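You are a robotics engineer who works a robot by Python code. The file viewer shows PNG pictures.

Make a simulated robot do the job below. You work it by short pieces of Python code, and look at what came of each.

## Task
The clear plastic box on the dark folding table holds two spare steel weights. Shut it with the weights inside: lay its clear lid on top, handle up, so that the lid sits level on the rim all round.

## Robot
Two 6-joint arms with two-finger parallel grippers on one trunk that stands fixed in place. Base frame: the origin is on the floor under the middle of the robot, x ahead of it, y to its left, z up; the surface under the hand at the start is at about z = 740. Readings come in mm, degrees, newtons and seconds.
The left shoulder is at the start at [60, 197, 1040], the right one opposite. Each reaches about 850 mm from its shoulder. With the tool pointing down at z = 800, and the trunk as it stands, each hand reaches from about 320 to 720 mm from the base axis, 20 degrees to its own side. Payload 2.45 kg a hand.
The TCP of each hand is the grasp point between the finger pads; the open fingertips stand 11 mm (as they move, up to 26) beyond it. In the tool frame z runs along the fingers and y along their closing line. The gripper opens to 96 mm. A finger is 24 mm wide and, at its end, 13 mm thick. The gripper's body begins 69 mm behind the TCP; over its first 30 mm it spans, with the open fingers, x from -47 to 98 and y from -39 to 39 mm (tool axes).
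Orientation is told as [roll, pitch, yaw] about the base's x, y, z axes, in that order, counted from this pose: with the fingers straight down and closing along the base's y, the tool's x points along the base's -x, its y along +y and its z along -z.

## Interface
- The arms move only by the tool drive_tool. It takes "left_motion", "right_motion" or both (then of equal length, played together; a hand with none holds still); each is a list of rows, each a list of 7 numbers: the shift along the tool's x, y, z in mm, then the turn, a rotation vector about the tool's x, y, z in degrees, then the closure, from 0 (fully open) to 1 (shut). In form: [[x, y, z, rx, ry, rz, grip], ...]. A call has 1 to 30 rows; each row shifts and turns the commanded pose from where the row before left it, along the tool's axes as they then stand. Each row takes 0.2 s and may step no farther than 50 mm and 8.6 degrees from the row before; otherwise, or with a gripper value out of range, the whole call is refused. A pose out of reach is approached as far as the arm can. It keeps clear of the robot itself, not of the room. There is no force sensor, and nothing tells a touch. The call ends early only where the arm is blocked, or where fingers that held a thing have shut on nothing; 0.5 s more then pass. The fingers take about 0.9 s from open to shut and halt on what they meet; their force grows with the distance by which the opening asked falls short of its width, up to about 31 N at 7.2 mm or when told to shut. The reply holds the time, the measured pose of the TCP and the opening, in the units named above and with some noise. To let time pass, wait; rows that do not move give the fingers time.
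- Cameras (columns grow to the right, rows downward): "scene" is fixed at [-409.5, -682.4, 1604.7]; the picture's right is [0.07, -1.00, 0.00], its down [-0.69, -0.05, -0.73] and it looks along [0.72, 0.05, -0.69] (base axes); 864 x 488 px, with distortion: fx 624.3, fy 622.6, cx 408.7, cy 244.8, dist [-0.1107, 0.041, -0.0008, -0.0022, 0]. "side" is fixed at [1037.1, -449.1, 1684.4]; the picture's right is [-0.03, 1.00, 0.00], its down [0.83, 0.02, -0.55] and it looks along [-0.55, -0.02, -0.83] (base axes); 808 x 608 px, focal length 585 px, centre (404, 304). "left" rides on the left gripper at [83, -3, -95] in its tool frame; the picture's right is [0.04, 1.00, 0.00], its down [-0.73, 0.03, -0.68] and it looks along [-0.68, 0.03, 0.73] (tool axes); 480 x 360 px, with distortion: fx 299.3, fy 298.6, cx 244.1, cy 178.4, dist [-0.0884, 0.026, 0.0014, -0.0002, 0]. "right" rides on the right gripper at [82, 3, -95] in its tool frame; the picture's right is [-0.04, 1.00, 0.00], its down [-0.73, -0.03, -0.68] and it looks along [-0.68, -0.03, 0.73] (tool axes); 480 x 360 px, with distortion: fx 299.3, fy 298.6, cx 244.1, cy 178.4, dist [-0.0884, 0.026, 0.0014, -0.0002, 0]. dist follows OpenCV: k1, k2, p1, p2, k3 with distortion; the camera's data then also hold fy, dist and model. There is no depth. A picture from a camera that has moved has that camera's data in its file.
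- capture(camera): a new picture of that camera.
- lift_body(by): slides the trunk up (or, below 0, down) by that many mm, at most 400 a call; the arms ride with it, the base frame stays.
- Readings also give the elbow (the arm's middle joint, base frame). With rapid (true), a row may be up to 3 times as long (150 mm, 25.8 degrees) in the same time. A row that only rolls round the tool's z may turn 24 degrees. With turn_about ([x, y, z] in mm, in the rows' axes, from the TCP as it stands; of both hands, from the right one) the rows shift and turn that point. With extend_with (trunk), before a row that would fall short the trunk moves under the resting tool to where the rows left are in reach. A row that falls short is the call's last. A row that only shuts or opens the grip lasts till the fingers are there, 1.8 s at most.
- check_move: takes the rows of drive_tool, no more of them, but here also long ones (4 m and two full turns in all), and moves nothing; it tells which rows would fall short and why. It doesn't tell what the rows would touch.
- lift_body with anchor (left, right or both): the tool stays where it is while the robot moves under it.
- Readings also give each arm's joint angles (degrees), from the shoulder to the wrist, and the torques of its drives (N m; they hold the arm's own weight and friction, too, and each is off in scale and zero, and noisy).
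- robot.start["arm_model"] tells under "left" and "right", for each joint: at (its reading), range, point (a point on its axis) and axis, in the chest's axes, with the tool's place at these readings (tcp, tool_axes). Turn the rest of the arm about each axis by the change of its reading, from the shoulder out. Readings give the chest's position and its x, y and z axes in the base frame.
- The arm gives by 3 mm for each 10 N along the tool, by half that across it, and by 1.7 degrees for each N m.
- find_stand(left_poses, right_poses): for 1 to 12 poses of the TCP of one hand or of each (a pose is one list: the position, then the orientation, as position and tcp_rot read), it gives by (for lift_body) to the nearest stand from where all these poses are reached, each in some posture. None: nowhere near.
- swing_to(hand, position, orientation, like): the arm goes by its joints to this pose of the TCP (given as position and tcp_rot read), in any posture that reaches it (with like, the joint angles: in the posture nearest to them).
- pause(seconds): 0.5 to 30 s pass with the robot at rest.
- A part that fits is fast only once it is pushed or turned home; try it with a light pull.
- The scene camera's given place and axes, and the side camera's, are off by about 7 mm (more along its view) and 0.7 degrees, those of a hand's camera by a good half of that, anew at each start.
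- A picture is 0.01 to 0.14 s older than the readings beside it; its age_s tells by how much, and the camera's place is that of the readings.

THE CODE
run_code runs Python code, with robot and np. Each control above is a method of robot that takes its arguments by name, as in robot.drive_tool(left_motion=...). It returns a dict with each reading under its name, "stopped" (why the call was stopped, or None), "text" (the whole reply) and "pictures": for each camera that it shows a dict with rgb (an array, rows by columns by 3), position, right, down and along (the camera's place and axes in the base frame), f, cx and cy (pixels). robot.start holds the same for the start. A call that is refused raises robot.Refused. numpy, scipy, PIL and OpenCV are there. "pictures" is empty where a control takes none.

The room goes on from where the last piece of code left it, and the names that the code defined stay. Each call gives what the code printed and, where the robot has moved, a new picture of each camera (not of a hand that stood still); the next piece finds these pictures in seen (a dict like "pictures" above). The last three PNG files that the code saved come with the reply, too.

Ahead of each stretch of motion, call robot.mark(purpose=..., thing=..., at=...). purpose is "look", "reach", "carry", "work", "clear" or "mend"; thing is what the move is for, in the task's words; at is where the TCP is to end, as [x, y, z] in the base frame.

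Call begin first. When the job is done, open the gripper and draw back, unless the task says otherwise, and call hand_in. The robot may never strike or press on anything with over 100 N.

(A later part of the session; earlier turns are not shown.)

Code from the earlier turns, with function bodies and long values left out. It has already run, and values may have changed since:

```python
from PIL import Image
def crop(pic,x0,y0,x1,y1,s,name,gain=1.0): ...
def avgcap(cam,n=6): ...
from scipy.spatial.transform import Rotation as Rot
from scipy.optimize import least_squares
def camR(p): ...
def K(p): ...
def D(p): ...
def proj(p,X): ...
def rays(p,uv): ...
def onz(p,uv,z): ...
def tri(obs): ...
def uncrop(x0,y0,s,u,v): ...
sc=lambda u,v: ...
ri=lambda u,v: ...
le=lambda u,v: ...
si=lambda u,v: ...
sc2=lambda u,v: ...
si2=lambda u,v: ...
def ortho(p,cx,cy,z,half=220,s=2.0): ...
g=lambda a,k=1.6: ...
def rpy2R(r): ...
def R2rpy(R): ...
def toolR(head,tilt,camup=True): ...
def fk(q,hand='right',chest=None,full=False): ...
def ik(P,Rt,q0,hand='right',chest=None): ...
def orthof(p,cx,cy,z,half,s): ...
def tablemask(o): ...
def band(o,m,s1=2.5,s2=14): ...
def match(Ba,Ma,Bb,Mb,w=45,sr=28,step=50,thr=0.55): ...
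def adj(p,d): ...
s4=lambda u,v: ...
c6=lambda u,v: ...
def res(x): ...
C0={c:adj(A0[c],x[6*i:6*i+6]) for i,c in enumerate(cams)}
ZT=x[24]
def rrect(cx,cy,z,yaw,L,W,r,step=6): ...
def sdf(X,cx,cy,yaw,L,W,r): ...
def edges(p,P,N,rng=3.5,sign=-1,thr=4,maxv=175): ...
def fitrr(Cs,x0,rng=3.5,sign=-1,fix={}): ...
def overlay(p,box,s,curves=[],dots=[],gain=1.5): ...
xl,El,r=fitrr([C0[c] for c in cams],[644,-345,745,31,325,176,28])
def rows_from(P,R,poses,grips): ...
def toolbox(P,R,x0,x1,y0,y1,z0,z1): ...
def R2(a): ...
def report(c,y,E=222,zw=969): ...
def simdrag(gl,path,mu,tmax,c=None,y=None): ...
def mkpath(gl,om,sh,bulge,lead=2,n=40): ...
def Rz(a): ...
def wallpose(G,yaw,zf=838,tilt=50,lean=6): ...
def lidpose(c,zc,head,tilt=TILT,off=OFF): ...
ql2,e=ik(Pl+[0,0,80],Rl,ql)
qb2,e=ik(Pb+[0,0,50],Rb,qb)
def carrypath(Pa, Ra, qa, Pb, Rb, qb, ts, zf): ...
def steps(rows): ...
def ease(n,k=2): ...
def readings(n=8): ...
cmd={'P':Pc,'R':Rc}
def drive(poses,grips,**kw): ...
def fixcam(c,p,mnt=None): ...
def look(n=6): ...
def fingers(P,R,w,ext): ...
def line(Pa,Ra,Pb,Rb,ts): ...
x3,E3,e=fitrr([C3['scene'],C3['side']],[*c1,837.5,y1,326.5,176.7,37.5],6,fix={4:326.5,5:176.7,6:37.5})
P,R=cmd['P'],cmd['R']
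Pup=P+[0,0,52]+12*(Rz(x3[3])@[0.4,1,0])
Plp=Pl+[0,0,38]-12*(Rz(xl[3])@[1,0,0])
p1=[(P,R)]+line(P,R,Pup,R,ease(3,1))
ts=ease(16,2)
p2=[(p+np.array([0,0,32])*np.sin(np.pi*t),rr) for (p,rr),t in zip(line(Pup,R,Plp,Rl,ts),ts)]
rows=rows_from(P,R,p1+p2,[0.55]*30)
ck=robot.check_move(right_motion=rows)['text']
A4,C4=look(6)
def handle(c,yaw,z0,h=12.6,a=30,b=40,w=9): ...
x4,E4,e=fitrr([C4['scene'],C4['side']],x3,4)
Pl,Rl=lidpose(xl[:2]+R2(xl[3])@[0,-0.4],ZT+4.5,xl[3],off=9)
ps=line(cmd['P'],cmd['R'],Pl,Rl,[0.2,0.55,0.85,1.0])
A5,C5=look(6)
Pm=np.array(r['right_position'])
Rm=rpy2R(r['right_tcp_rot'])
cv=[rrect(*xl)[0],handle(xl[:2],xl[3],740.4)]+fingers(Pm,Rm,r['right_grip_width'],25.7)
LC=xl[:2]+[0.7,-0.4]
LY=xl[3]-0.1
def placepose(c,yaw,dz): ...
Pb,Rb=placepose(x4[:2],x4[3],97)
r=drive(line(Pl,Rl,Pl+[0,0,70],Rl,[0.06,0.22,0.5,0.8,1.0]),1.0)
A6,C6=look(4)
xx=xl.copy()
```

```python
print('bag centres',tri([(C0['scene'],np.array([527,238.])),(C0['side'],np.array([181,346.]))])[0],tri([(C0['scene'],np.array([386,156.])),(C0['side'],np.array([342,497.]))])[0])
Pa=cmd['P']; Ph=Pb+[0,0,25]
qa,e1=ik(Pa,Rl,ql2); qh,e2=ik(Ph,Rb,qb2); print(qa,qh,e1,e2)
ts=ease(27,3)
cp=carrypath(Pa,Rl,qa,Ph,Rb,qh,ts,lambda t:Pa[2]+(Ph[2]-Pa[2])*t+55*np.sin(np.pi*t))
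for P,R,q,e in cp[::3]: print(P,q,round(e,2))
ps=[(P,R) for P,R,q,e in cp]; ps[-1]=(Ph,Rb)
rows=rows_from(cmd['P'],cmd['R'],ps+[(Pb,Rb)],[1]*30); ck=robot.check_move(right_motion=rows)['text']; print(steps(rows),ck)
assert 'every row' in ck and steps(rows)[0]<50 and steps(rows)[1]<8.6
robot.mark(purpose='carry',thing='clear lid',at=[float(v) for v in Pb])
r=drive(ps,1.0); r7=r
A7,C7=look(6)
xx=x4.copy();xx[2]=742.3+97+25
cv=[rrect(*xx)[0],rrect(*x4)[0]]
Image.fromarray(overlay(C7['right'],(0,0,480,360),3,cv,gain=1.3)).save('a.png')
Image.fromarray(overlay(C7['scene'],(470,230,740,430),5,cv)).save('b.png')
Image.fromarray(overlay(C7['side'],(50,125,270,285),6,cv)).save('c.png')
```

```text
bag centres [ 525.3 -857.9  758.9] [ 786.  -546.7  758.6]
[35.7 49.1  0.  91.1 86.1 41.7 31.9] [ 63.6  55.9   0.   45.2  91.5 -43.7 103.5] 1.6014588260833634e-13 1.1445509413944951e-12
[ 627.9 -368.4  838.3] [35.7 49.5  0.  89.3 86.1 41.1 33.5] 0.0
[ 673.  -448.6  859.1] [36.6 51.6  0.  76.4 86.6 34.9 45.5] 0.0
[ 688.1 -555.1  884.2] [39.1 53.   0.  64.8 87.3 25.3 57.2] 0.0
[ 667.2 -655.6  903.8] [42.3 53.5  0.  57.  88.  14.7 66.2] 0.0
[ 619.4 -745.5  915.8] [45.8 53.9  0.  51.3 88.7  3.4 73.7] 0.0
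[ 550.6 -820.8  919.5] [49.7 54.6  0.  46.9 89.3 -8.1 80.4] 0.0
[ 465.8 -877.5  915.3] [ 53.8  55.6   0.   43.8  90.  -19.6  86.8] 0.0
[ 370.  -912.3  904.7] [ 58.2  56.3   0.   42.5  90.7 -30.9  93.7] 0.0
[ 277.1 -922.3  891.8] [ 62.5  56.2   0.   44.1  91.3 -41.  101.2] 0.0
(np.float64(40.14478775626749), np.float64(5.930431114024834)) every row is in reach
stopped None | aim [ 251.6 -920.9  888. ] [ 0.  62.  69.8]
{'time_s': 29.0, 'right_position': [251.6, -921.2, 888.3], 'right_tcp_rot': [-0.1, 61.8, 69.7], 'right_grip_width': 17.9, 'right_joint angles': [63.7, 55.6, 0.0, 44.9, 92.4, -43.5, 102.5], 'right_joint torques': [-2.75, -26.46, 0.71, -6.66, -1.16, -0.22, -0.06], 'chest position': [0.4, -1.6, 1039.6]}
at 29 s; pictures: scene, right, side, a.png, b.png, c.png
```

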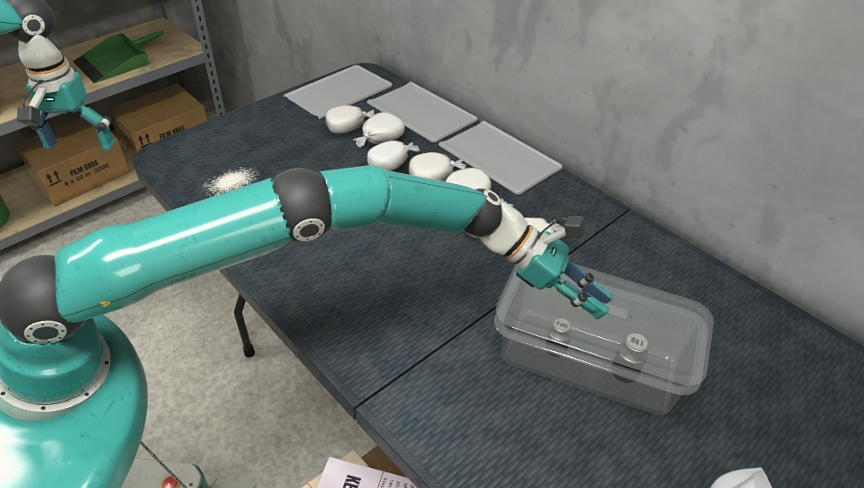

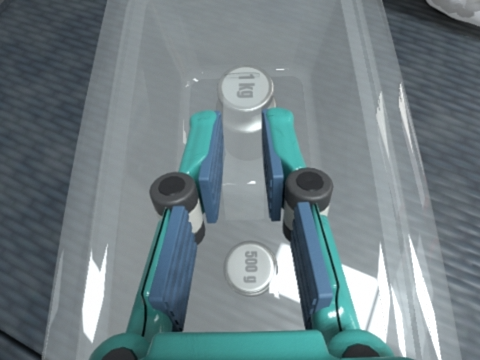

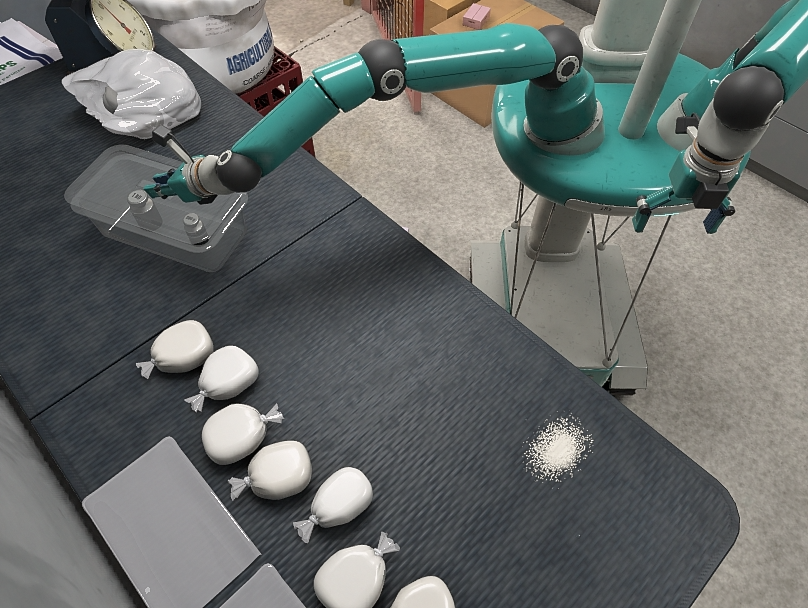

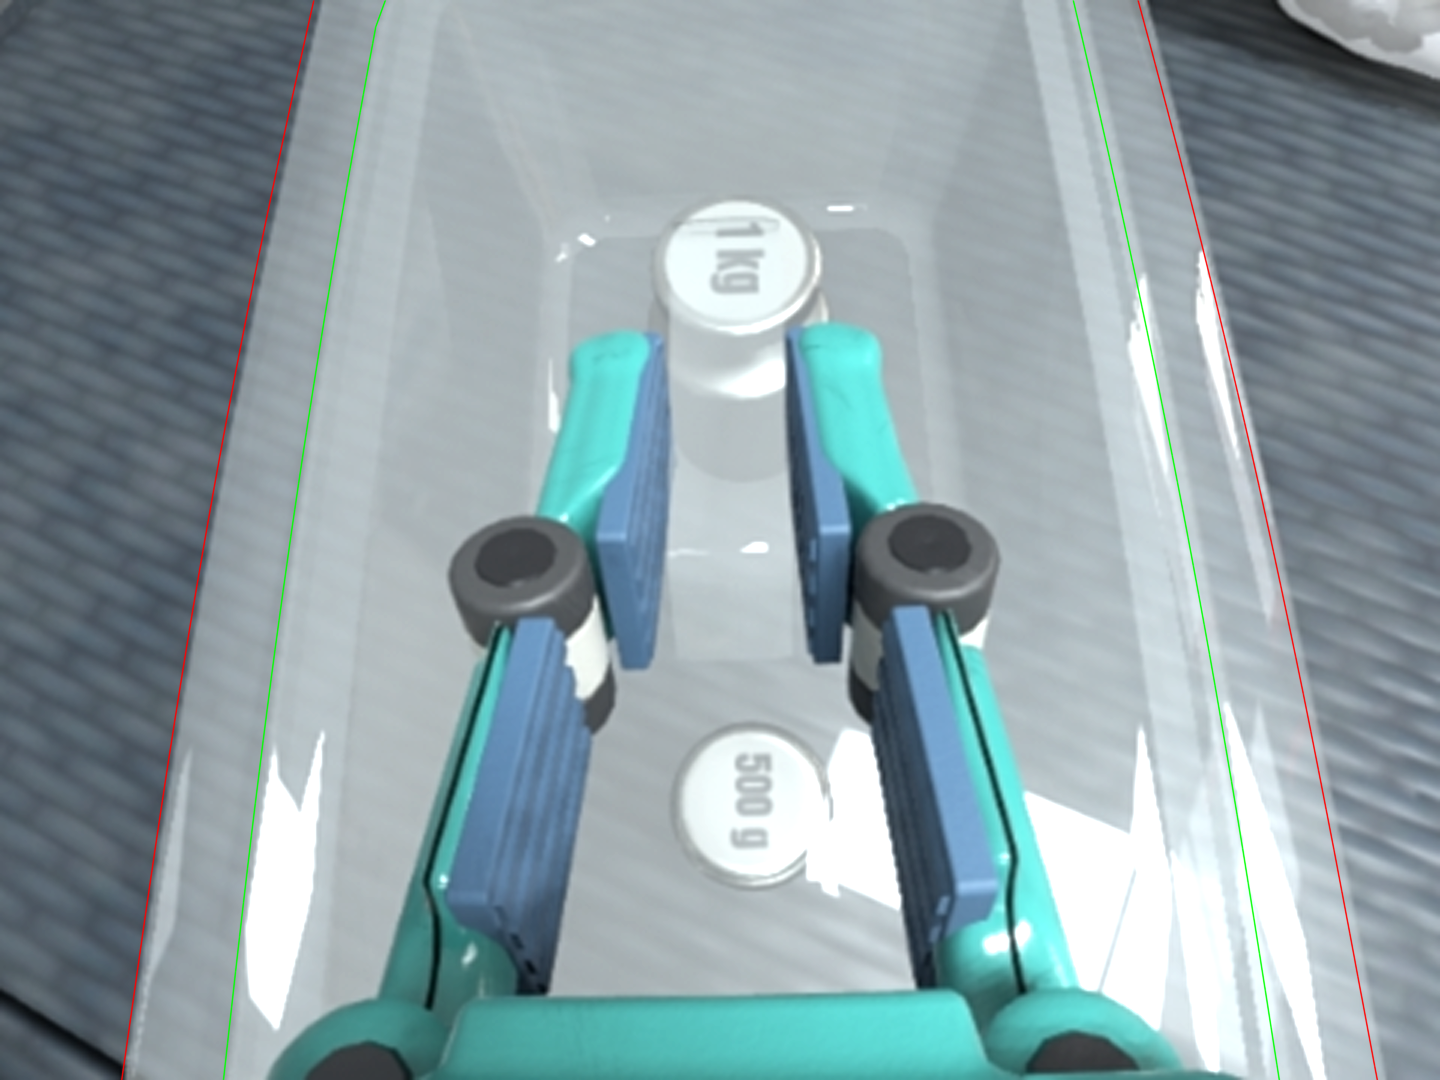

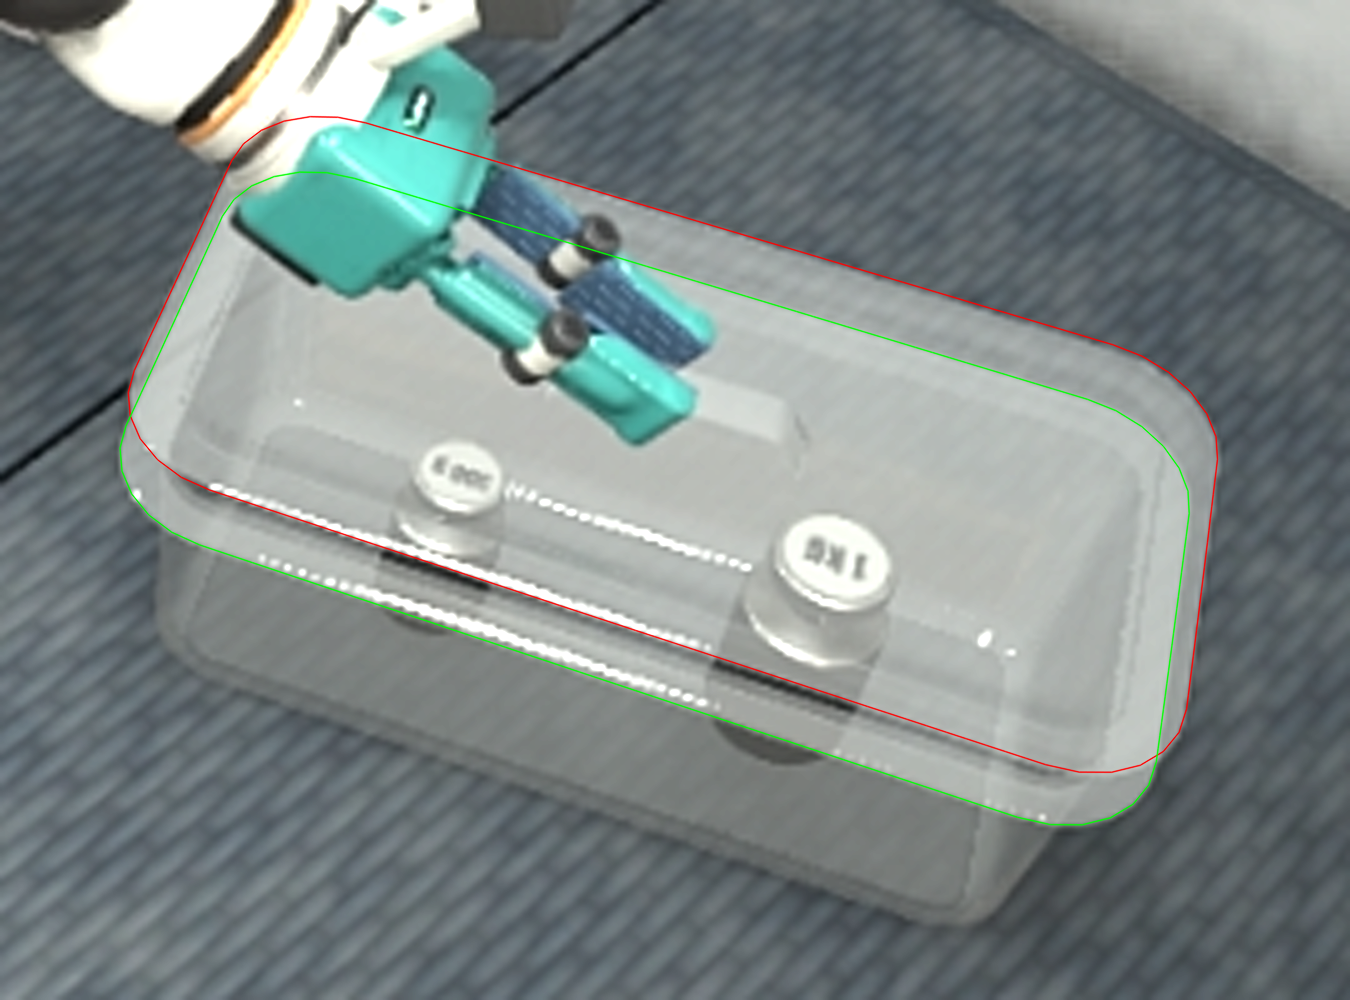

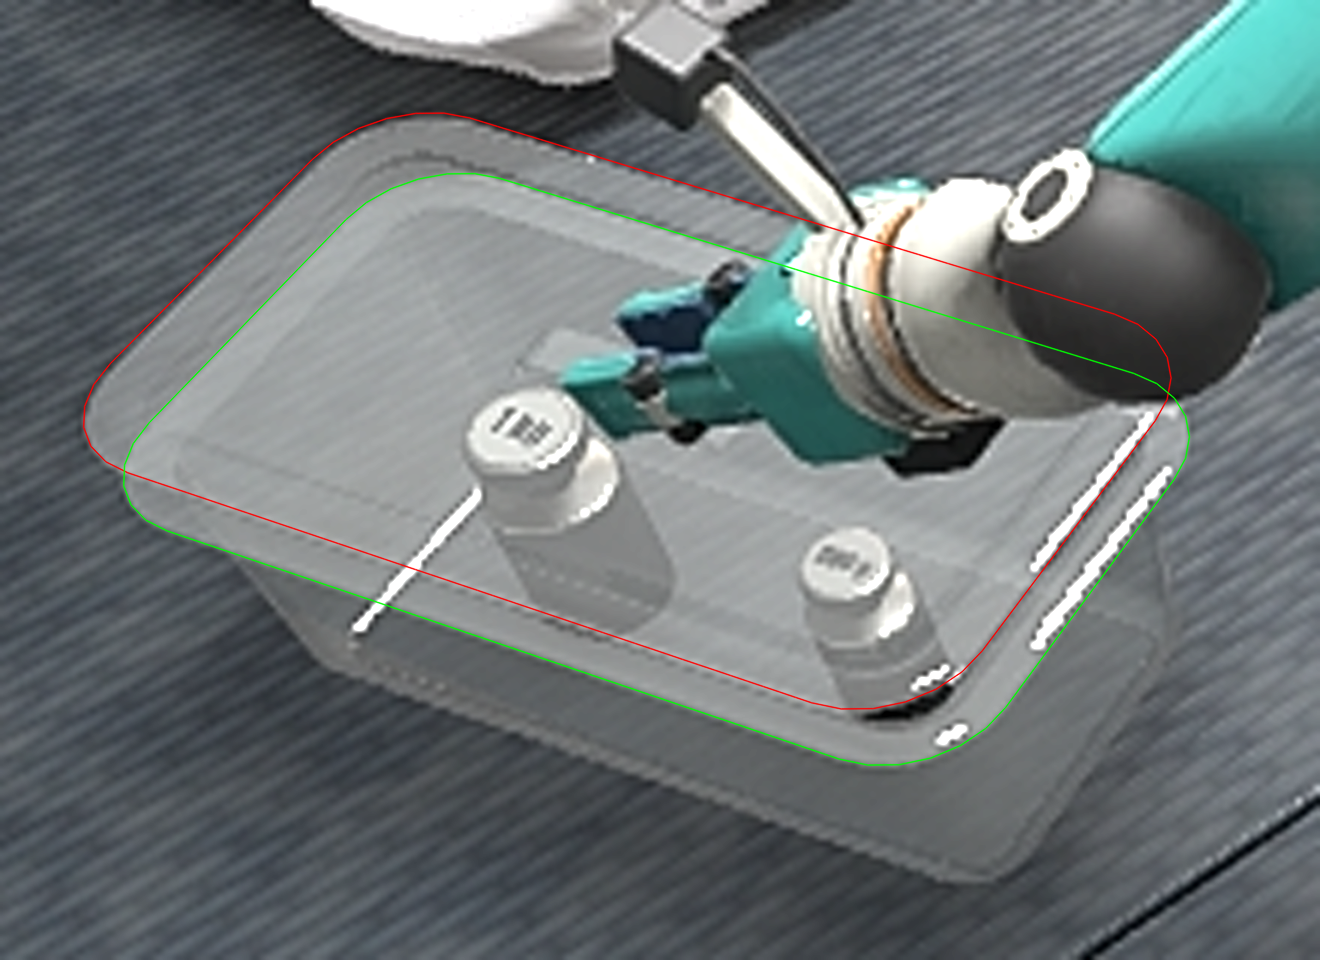

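```python
def pose6(x): return Rz(x[3])@Rot.from_euler('xy',x[4:6],degrees=True).as_matrix()
def outline6(x,dims=(325.3,176.4,36.7)):
    P,N=rrect(0,0,0,0,*dims); R=pose6(x); return P@R.T+x[:3],N@R.T
def fit6(Cs,x0,dims=(325.3,176.4,36.7),rng=2,thr=4):
    x=np.array(x0,float)
    for it in range(3):
        P,N=outline6(x,dims); E=[edges(p,P,N,rng if it==0 else 1.5,-1,thr) for p in Cs]
        def f(x):
            R=pose6(x); o=[]
            for p,e in zip(Cs,E):
                d=rays(p,e)@R; c=(p['position']-x[:3])@R; o.append(sdf(c+d*(-c[2]/d[:,2])[:,None],0,0,0,*dims))
            return np.concatenate(o)
        s=least_squares(f,x,loss='soft_l1',f_scale=0.3); x=s.x
    return x,[len(e) for e in E],np.median(np.abs(s.fun)),E
with np.printoptions(precision=2):
    b6=fit6([C4['scene'],C4['side']],[*x4[:4],0,0]); print('box',b6[:3])
    l6=fit6([C7['scene'],C7['side']],[*x4[:2],862.5,x4[3],0,0]); print('lid',l6[:3])
    print('offset in box axes',Rz(-b6[0][3])@(l6[0][:3]-b6[0][:3]))
    print('lid on table',fit6([C0['scene'],C0['side']],[*xl[:4],0,0])[:3])
    # hand camera: lateral places of lid edges and box edges
    for nm,z in [('lid',l6[0][2]+0.8),('box',838.3)]:
        P,N=rrect(*x4[:2],z,*x4[3:]); e=edges(C7['right'],P,N,4,-1,2); X=(onz(C7['right'],e,z)[:,:2]-x4[:2])@R2(x4[3])
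        for sg in (1,-1):
            m=(X[:,1]*sg>80)&(abs(X[:,0])<110); k=np.polyfit(X[m,0],X[m,1],1); print(nm,sg,m.sum(),round(np.degrees(k[0]),2),round(k[1],2))
Image.fromarray(overlay(C7['scene'],(470,230,740,430),5,[outline6(l6[0])[0]],[l6[3][0]])).save('a.png')
```

```text
box (array([ 242.13, -945.6 ,  837.35,   69.73,   -0.09,   -0.  ]), [132, 107], np.float64(0.14900410323757285))
lid (array([ 242.5 , -946.15,  863.25,   69.48,    0.07,   -0.42]), [113, 107], np.float64(0.24184372060022952))
offset in box axes [-0.39 -0.54 25.9 ]
lid on table (array([ 641.99, -345.6 ,  742.41,   32.18,    0.03,    0.04]), [132, 125], np.float64(0.2192378915480191))
lid 1 25 -0.17 89.74
lid -1 35 -0.38 -87.14
box 1 16 -0.16 89.94
box -1 31 0.08 -86.8
at 29 s; pictures: a.png
```

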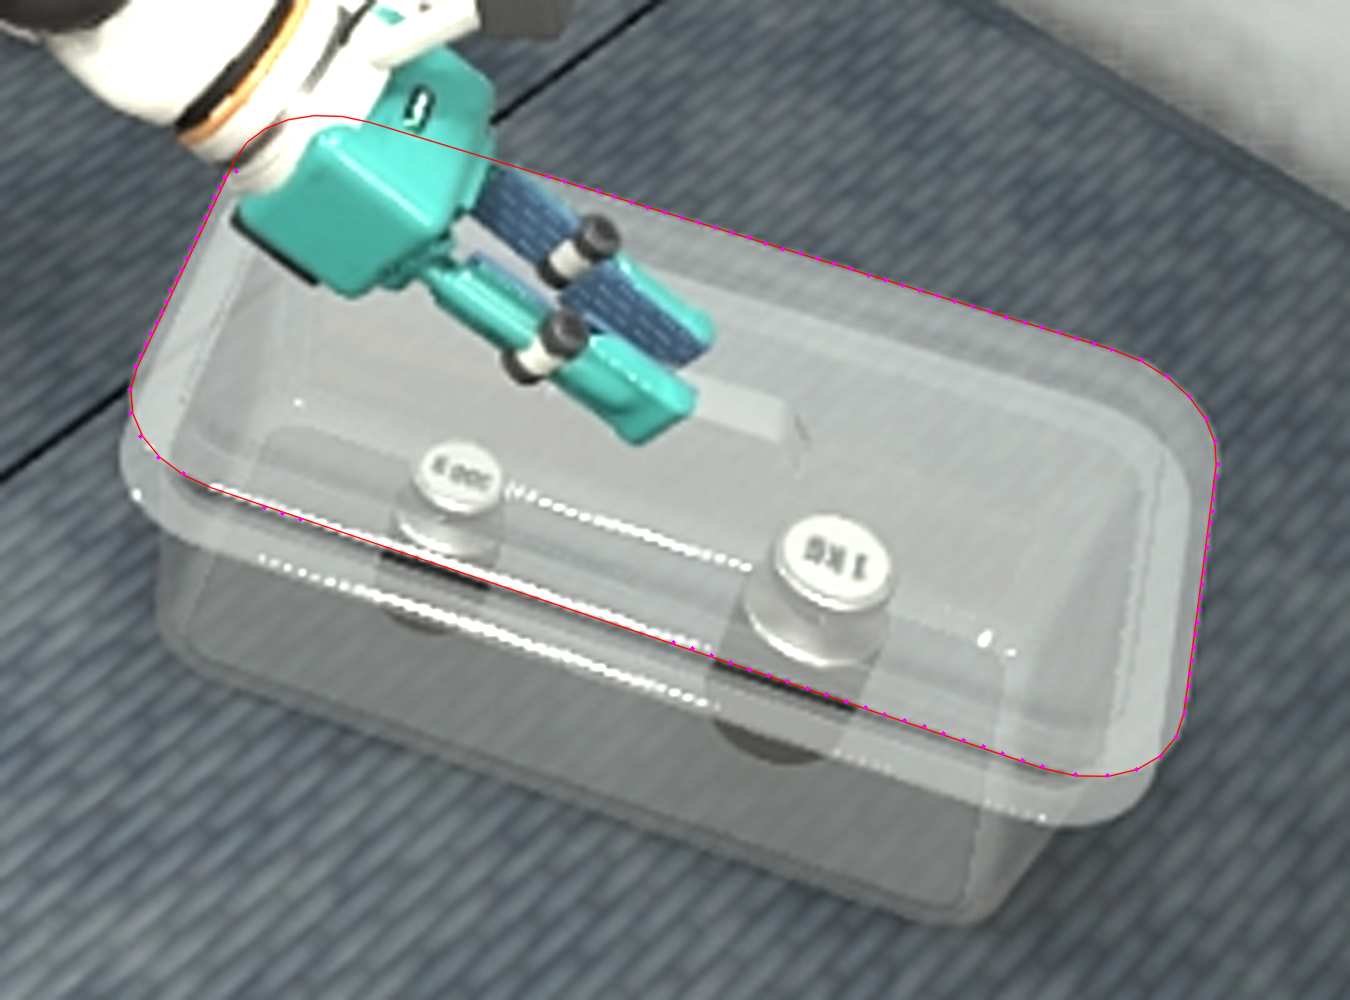

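```python
Q=pose6(np.r_[b6[0][:4],0,0])@pose6(l6[0]).T
tgt=b6[0][:3]+[0,0,1.8]
Pf=tgt+Q@(cmd['P']-l6[0][:3]); Rf=Q@cmd['R']
ps=line(cmd['P'],cmd['R'],Pf,Rf,[0.4,0.8,1,1,1,1])
zs=cmd['P'][2]+(Pf[2]-cmd['P'][2])*np.array([0.18,0.45,0.68,0.84,0.94,1])
ps=[(np.r_[p[:2],z],R) for (p,R),z in zip(ps,zs)]
robot.mark(purpose='carry',thing='clear lid',at=[float(v) for v in Pf])
r=drive(ps,1.0); r8=r
A8,C8=look(6)
with np.printoptions(precision=2):
    l8=fit6([C8['scene'],C8['side']],[*x4[:2],839,x4[3],0,0],dims=(326.8,177.9,37.3)); print('lid+rim',l8[:3])
cv=[outline6(b6[0])[0]]
Image.fromarray(overlay(C8['right'],(0,0,480,360),3,[],gain=1.3)).save('a.png')
Image.fromarray(overlay(C8['scene'],(470,230,740,430),5,cv)).save('b.png')
Image.fromarray(overlay(C8['side'],(50,125,270,285),6,cv)).save('c.png')
```

```text
stopped None | aim [ 251.1 -920.1  863.7] [-0.1 62.4 70. ]
{'time_s': 30.5, 'right_position': [249.8, -919.4, 864.6], 'right_tcp_rot': [-0.2, 62.3, 69.7], 'right_grip_width': 17.9, 'right_joint angles': [64.1, 58.1, 0.0, 44.5, 89.5, -43.2, 106.0], 'right_joint torques': [-3.24, -23.43, 0.65, -6.08, -0.69, -0.21, -0.09], 'chest position': [0.3, -1.3, 1039.7]}
lid+rim (array([ 241.68, -945.64,  839.08,   69.64,    0.19,    0.03]), [108, 103], np.float64(0.20806260847517422))
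at 31 s; pictures: scene, right, side, a.png, b.png, c.png
```

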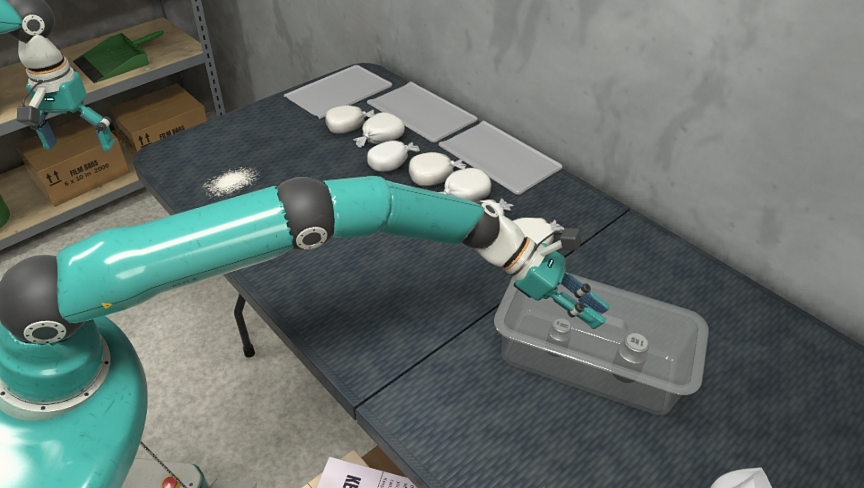

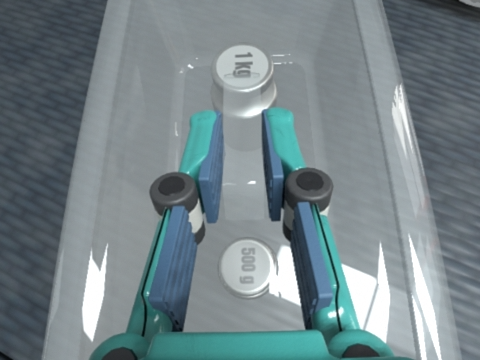

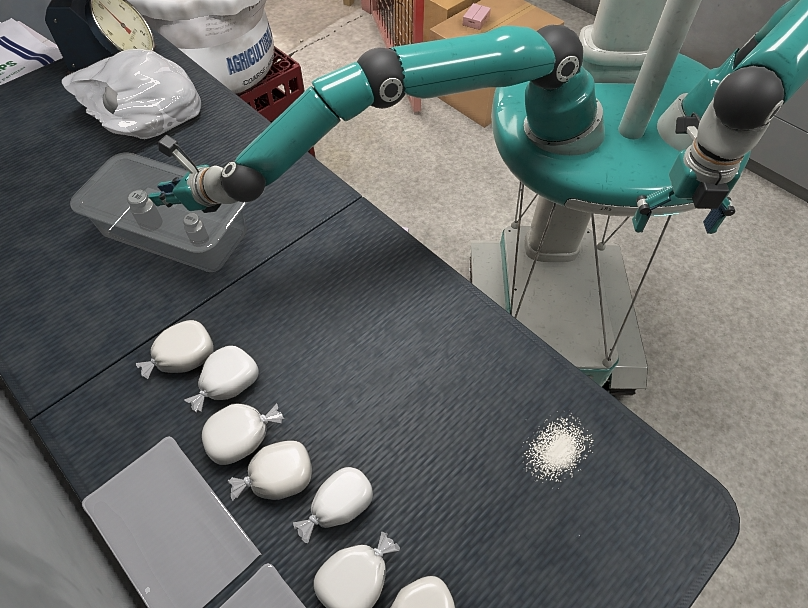

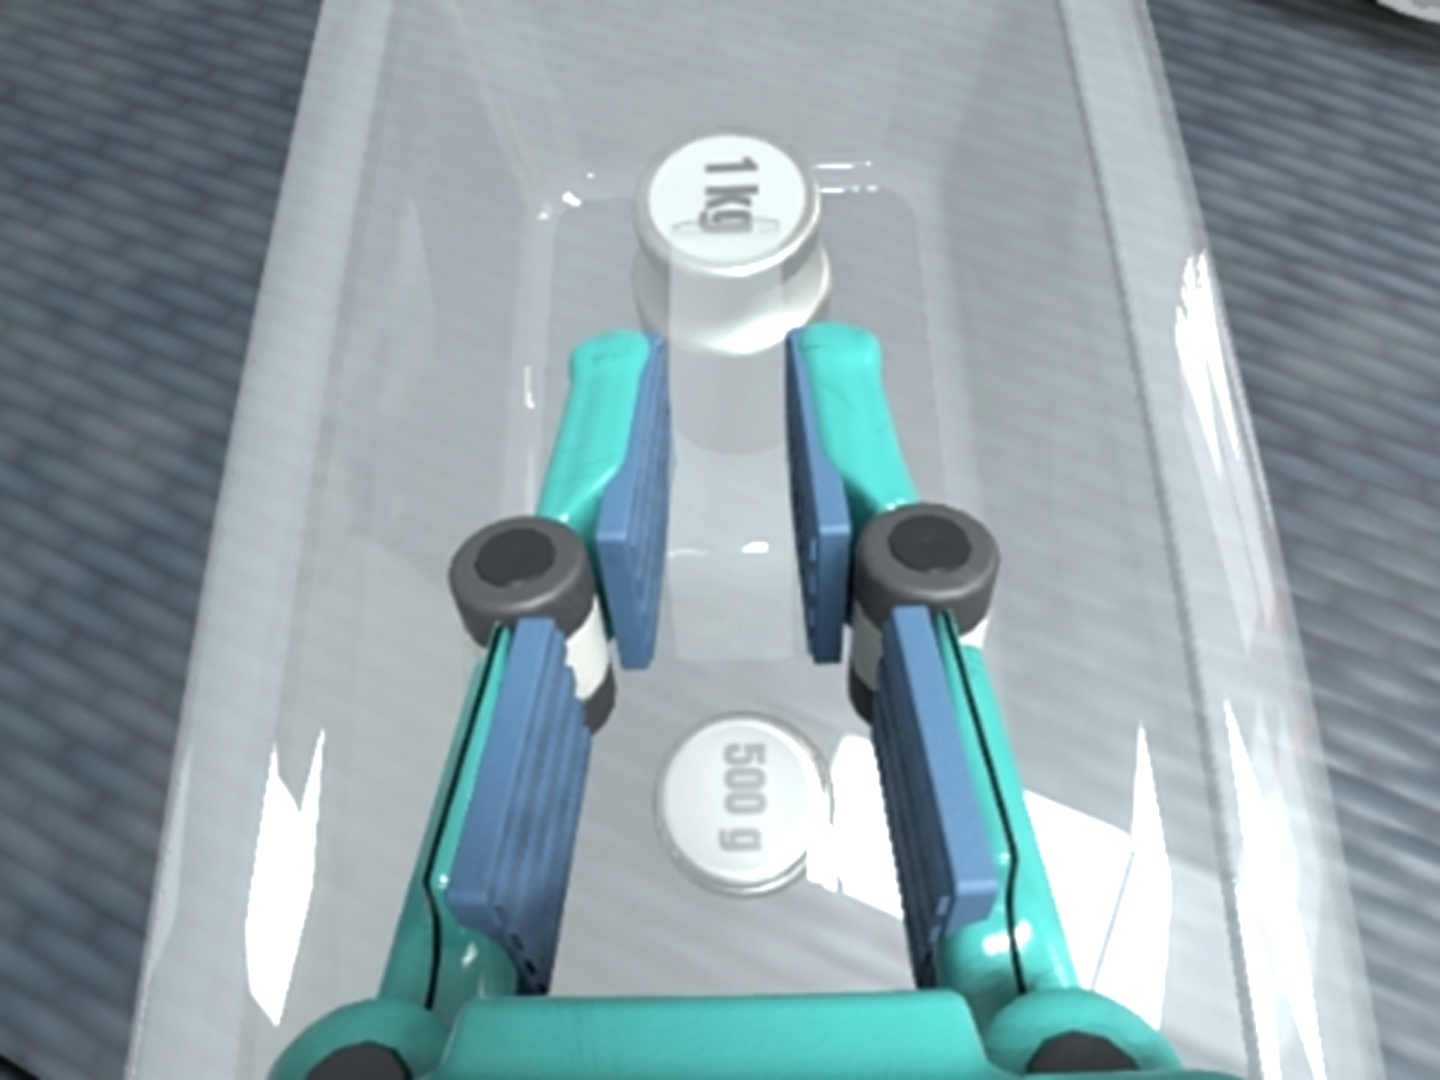

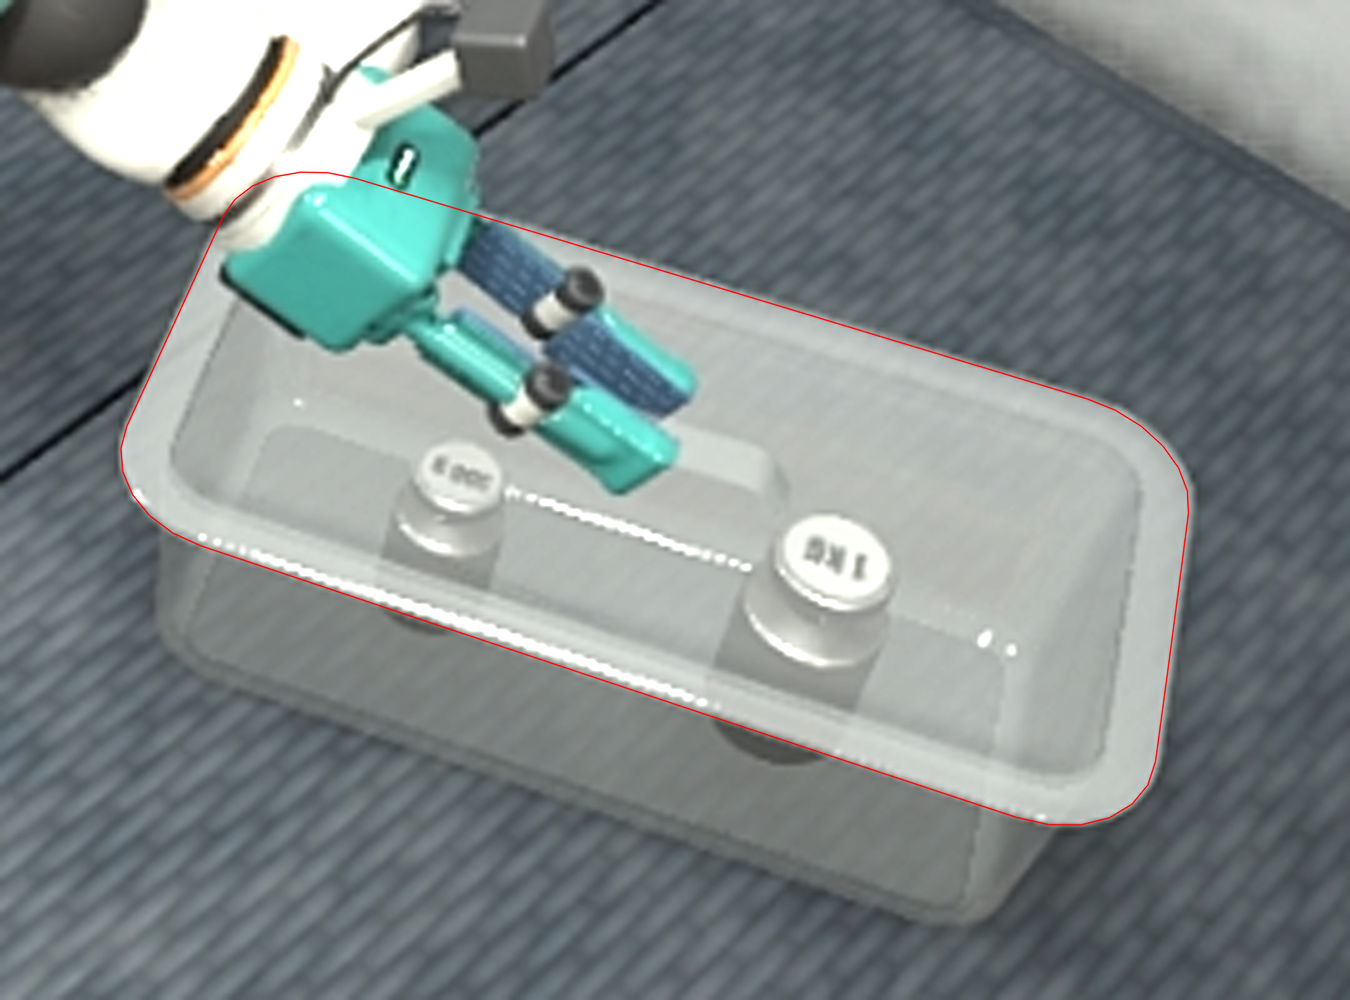

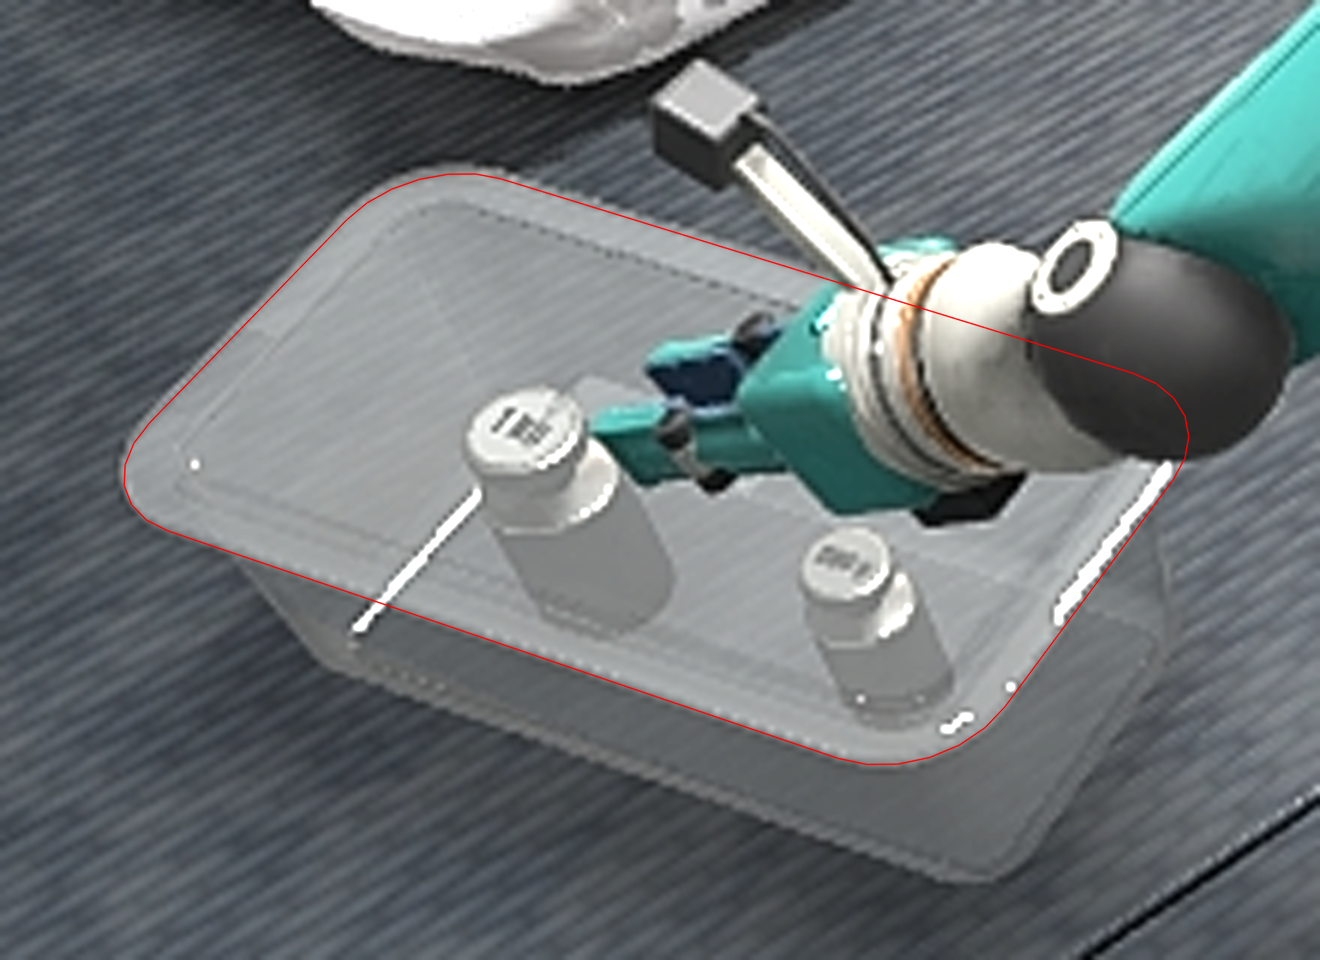

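```python
def latedges(p,z):
    P,N=rrect(*x4[:2],z,*x4[3:]); e=edges(p,P,N,5,-1,4); X=(onz(p,e,z)[:,:2]-x4[:2])@R2(x4[3]); o=[]
    for sg in (1,-1):
        m=(X[:,1]*sg>80)&(abs(X[:,0])<110); k=np.polyfit(X[m,0],X[m,1],1); o+=[np.degrees(k[0]),k[1]]
    return np.round(o,2).tolist()
print(latedges(C8['right'],840))
# lid pose carried along with the hand camera from the hover measurement
Q=camR(C8['right']).T@camR(C7['right']); lp=C8['right']['position']+Q@(l6[0][:3]-C7['right']['position'])
with np.printoptions(precision=2): print(Rz(-b6[0][3])@(lp-b6[0][:3]),Rot.from_matrix(Rz(-b6[0][3])@Q@pose6(l6[0])).as_rotvec(degrees=True))
def sil(C):
    for c in ['scene','side']:
        P,N=outline6(b6[0]); e=edges(C[c],P,N,2.5,-1,4); W=onz(C[c],e,b6[0][2]); X=(W[:,:2]-b6[0][:2])@R2(b6[0][3]); d=sdf(np.c_[X,X[:,0]],0,0,0,325.3,176.4,36.7)
        sel={'+v,-u':(X[:,1]>85)&(X[:,0]<0),'+v,+u':(X[:,1]>85)&(X[:,0]>0),'-v,-u':(X[:,1]<-85)&(X[:,0]<0),'-v,+u':(X[:,1]<-85)&(X[:,0]>0),'+u':X[:,0]>159,'-u':X[:,0]<-159}
        v=Rz(-b6[0][3])@(b6[0][:3]-C[c]['position'])
        print(c,{k:(round(float(np.median(d[m])),1) if m.sum()>2 else None) for k,m in sel.items()},'shift per mm up',np.round(v[:2]/-v[2],2).tolist())
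sil(C4);sil(C8)
```

```text
[-0.2, 89.67, -0.12, -84.95]
[-1.06  2.04  2.4 ] [ 0.04  0.04 -0.19]
scene {'+v,-u': 0.1, '+v,+u': -0.1, '-v,-u': 0.2, '-v,+u': 0.1, '+u': 0.3, '-u': 0.6} shift per mm up [-0.03, -0.91]
side {'+v,-u': -0.2, '+v,+u': -0.3, '-v,-u': -0.1, '-v,+u': -0.1, '+u': None, '-u': -0.2} shift per mm up [-0.87, 0.68]
scene {'+v,-u': -0.4, '+v,+u': -1.2, '-v,-u': 1.6, '-v,+u': 2.0, '+u': 0.6, '-u': 1.2} shift per mm up [-0.03, -0.91]
side {'+v,-u': 2.7, '+v,+u': None, '-v,-u': -0.4, '-v,+u': -0.6, '+u': -0.2, '-u': 3.2} shift per mm up [-0.87, 0.68]
at 31 s; pictures: none, as the robot has not moved
```

```python
Pf2=cmd['P']+Rz(b6[0][3])@[0.7,-1.3,-1.5]; Rf2=Rz(0.1)@cmd['R']
robot.mark(purpose='carry',thing='clear lid',at=[float(v) for v in Pf2])
r=drive([(Pf2,Rf2)],1.0)
A9,C9=look(3); sil(C9); print(latedges(C9['right'],840))
Pout=Pf2+Rz(b6[0][3])@[85,35,0]+[0,0,105]
out=[(Pf2,Rf2)]+[(Pf2+(Pout-Pf2)*np.array([t**1.5,t**1.5,t]),Rf2) for t in ease(7,2)]
ck=robot.check_move(right_motion=rows_from(Pf2,Rf2,out,[0.55]*9))['text']; print(ck); assert 'every row' in ck
robot.mark(purpose='clear',thing='clear lid',at=[float(v) for v in Pout])
r=drive(out,[0.55,0.55,0.5,0.35,0.2,0,0,0])
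A10,C10=look(6); sil(C10)
with np.printoptions(precision=2):
    print(fit6([C10['scene'],C10['side']],[*x4[:2],839,x4[3],0,0],dims=(326.8,177.9,37.3))[:3],b6[0])
Image.fromarray(overlay(C10['right'],(0,0,480,360),3,[],gain=1.3)).save('a.png')
Image.fromarray(overlay(C10['scene'],(470,230,740,430),5,[])).save('b.png')
Image.fromarray(overlay(C10['side'],(50,125,270,285),6,[])).save('c.png')
```

```text
stopped None | aim [ 252.6 -919.9  862.2] [-0.1 62.4 70.1]
{'time_s': 31.2, 'right_position': [252.5, -920.4, 866.9], 'right_tcp_rot': [-0.3, 62.5, 69.8], 'right_grip_width': 17.9, 'right_joint angles': [64.0, 58.4, 0.0, 44.3, 89.1, -43.2, 106.3], 'right_joint torques': [-3.97, -21.51, 0.66, -5.1, -0.58, 0.02, -0.01], 'chest position': [0.1, -1.1, 1039.7]}
scene {'+v,-u': -0.4, '+v,+u': -1.8, '-v,-u': 2.2, '-v,+u': 2.9, '+u': 0.8, '-u': 1.1} shift per mm up [-0.03, -0.91]
side {'+v,-u': 1.9, '+v,+u': None, '-v,-u': -0.8, '-v,+u': -0.6, '+u': -0.8, '-u': 2.9} shift per mm up [-0.87, 0.68]
[-0.3, 89.4, -0.07, -88.07]
every row is in reach
stopped None | aim [ 249.2 -828.   967.2] [-0.1 62.4 70.1]
{'time_s': 33.6, 'right_position': [249.3, -829.3, 969.0], 'right_tcp_rot': [-0.1, 62.5, 70.2], 'right_grip_width': 96.0, 'right_joint angles': [58.0, 31.6, 0.0, 82.4, 80.4, -49.8, 121.2], 'right_joint torques': [-2.93, -20.08, 0.73, -5.83, -0.78, -0.65, -0.12], 'chest position': [0.3, -1.3, 1039.6]}
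scene {'+v,-u': -0.3, '+v,+u': -0.5, '-v,-u': 1.4, '-v,+u': 1.6, '+u': 0.9, '-u': 0.9} shift per mm up [-0.03, -0.91]
side {'+v,-u': 3.0, '+v,+u': None, '-v,-u': -0.8, '-v,+u': -0.9, '+u': None, '-u': 2.6} shift per mm up [-0.87, 0.68]
(array([ 241.49, -945.31,  839.17,   69.73,    0.25,   -0.04]), [121, 98], np.float64(0.17144089526760808)) [ 242.13 -945.6   837.35   69.73   -0.09   -0.  ]
at 34 s; pictures: scene, right, side, a.png, b.png, c.png
```

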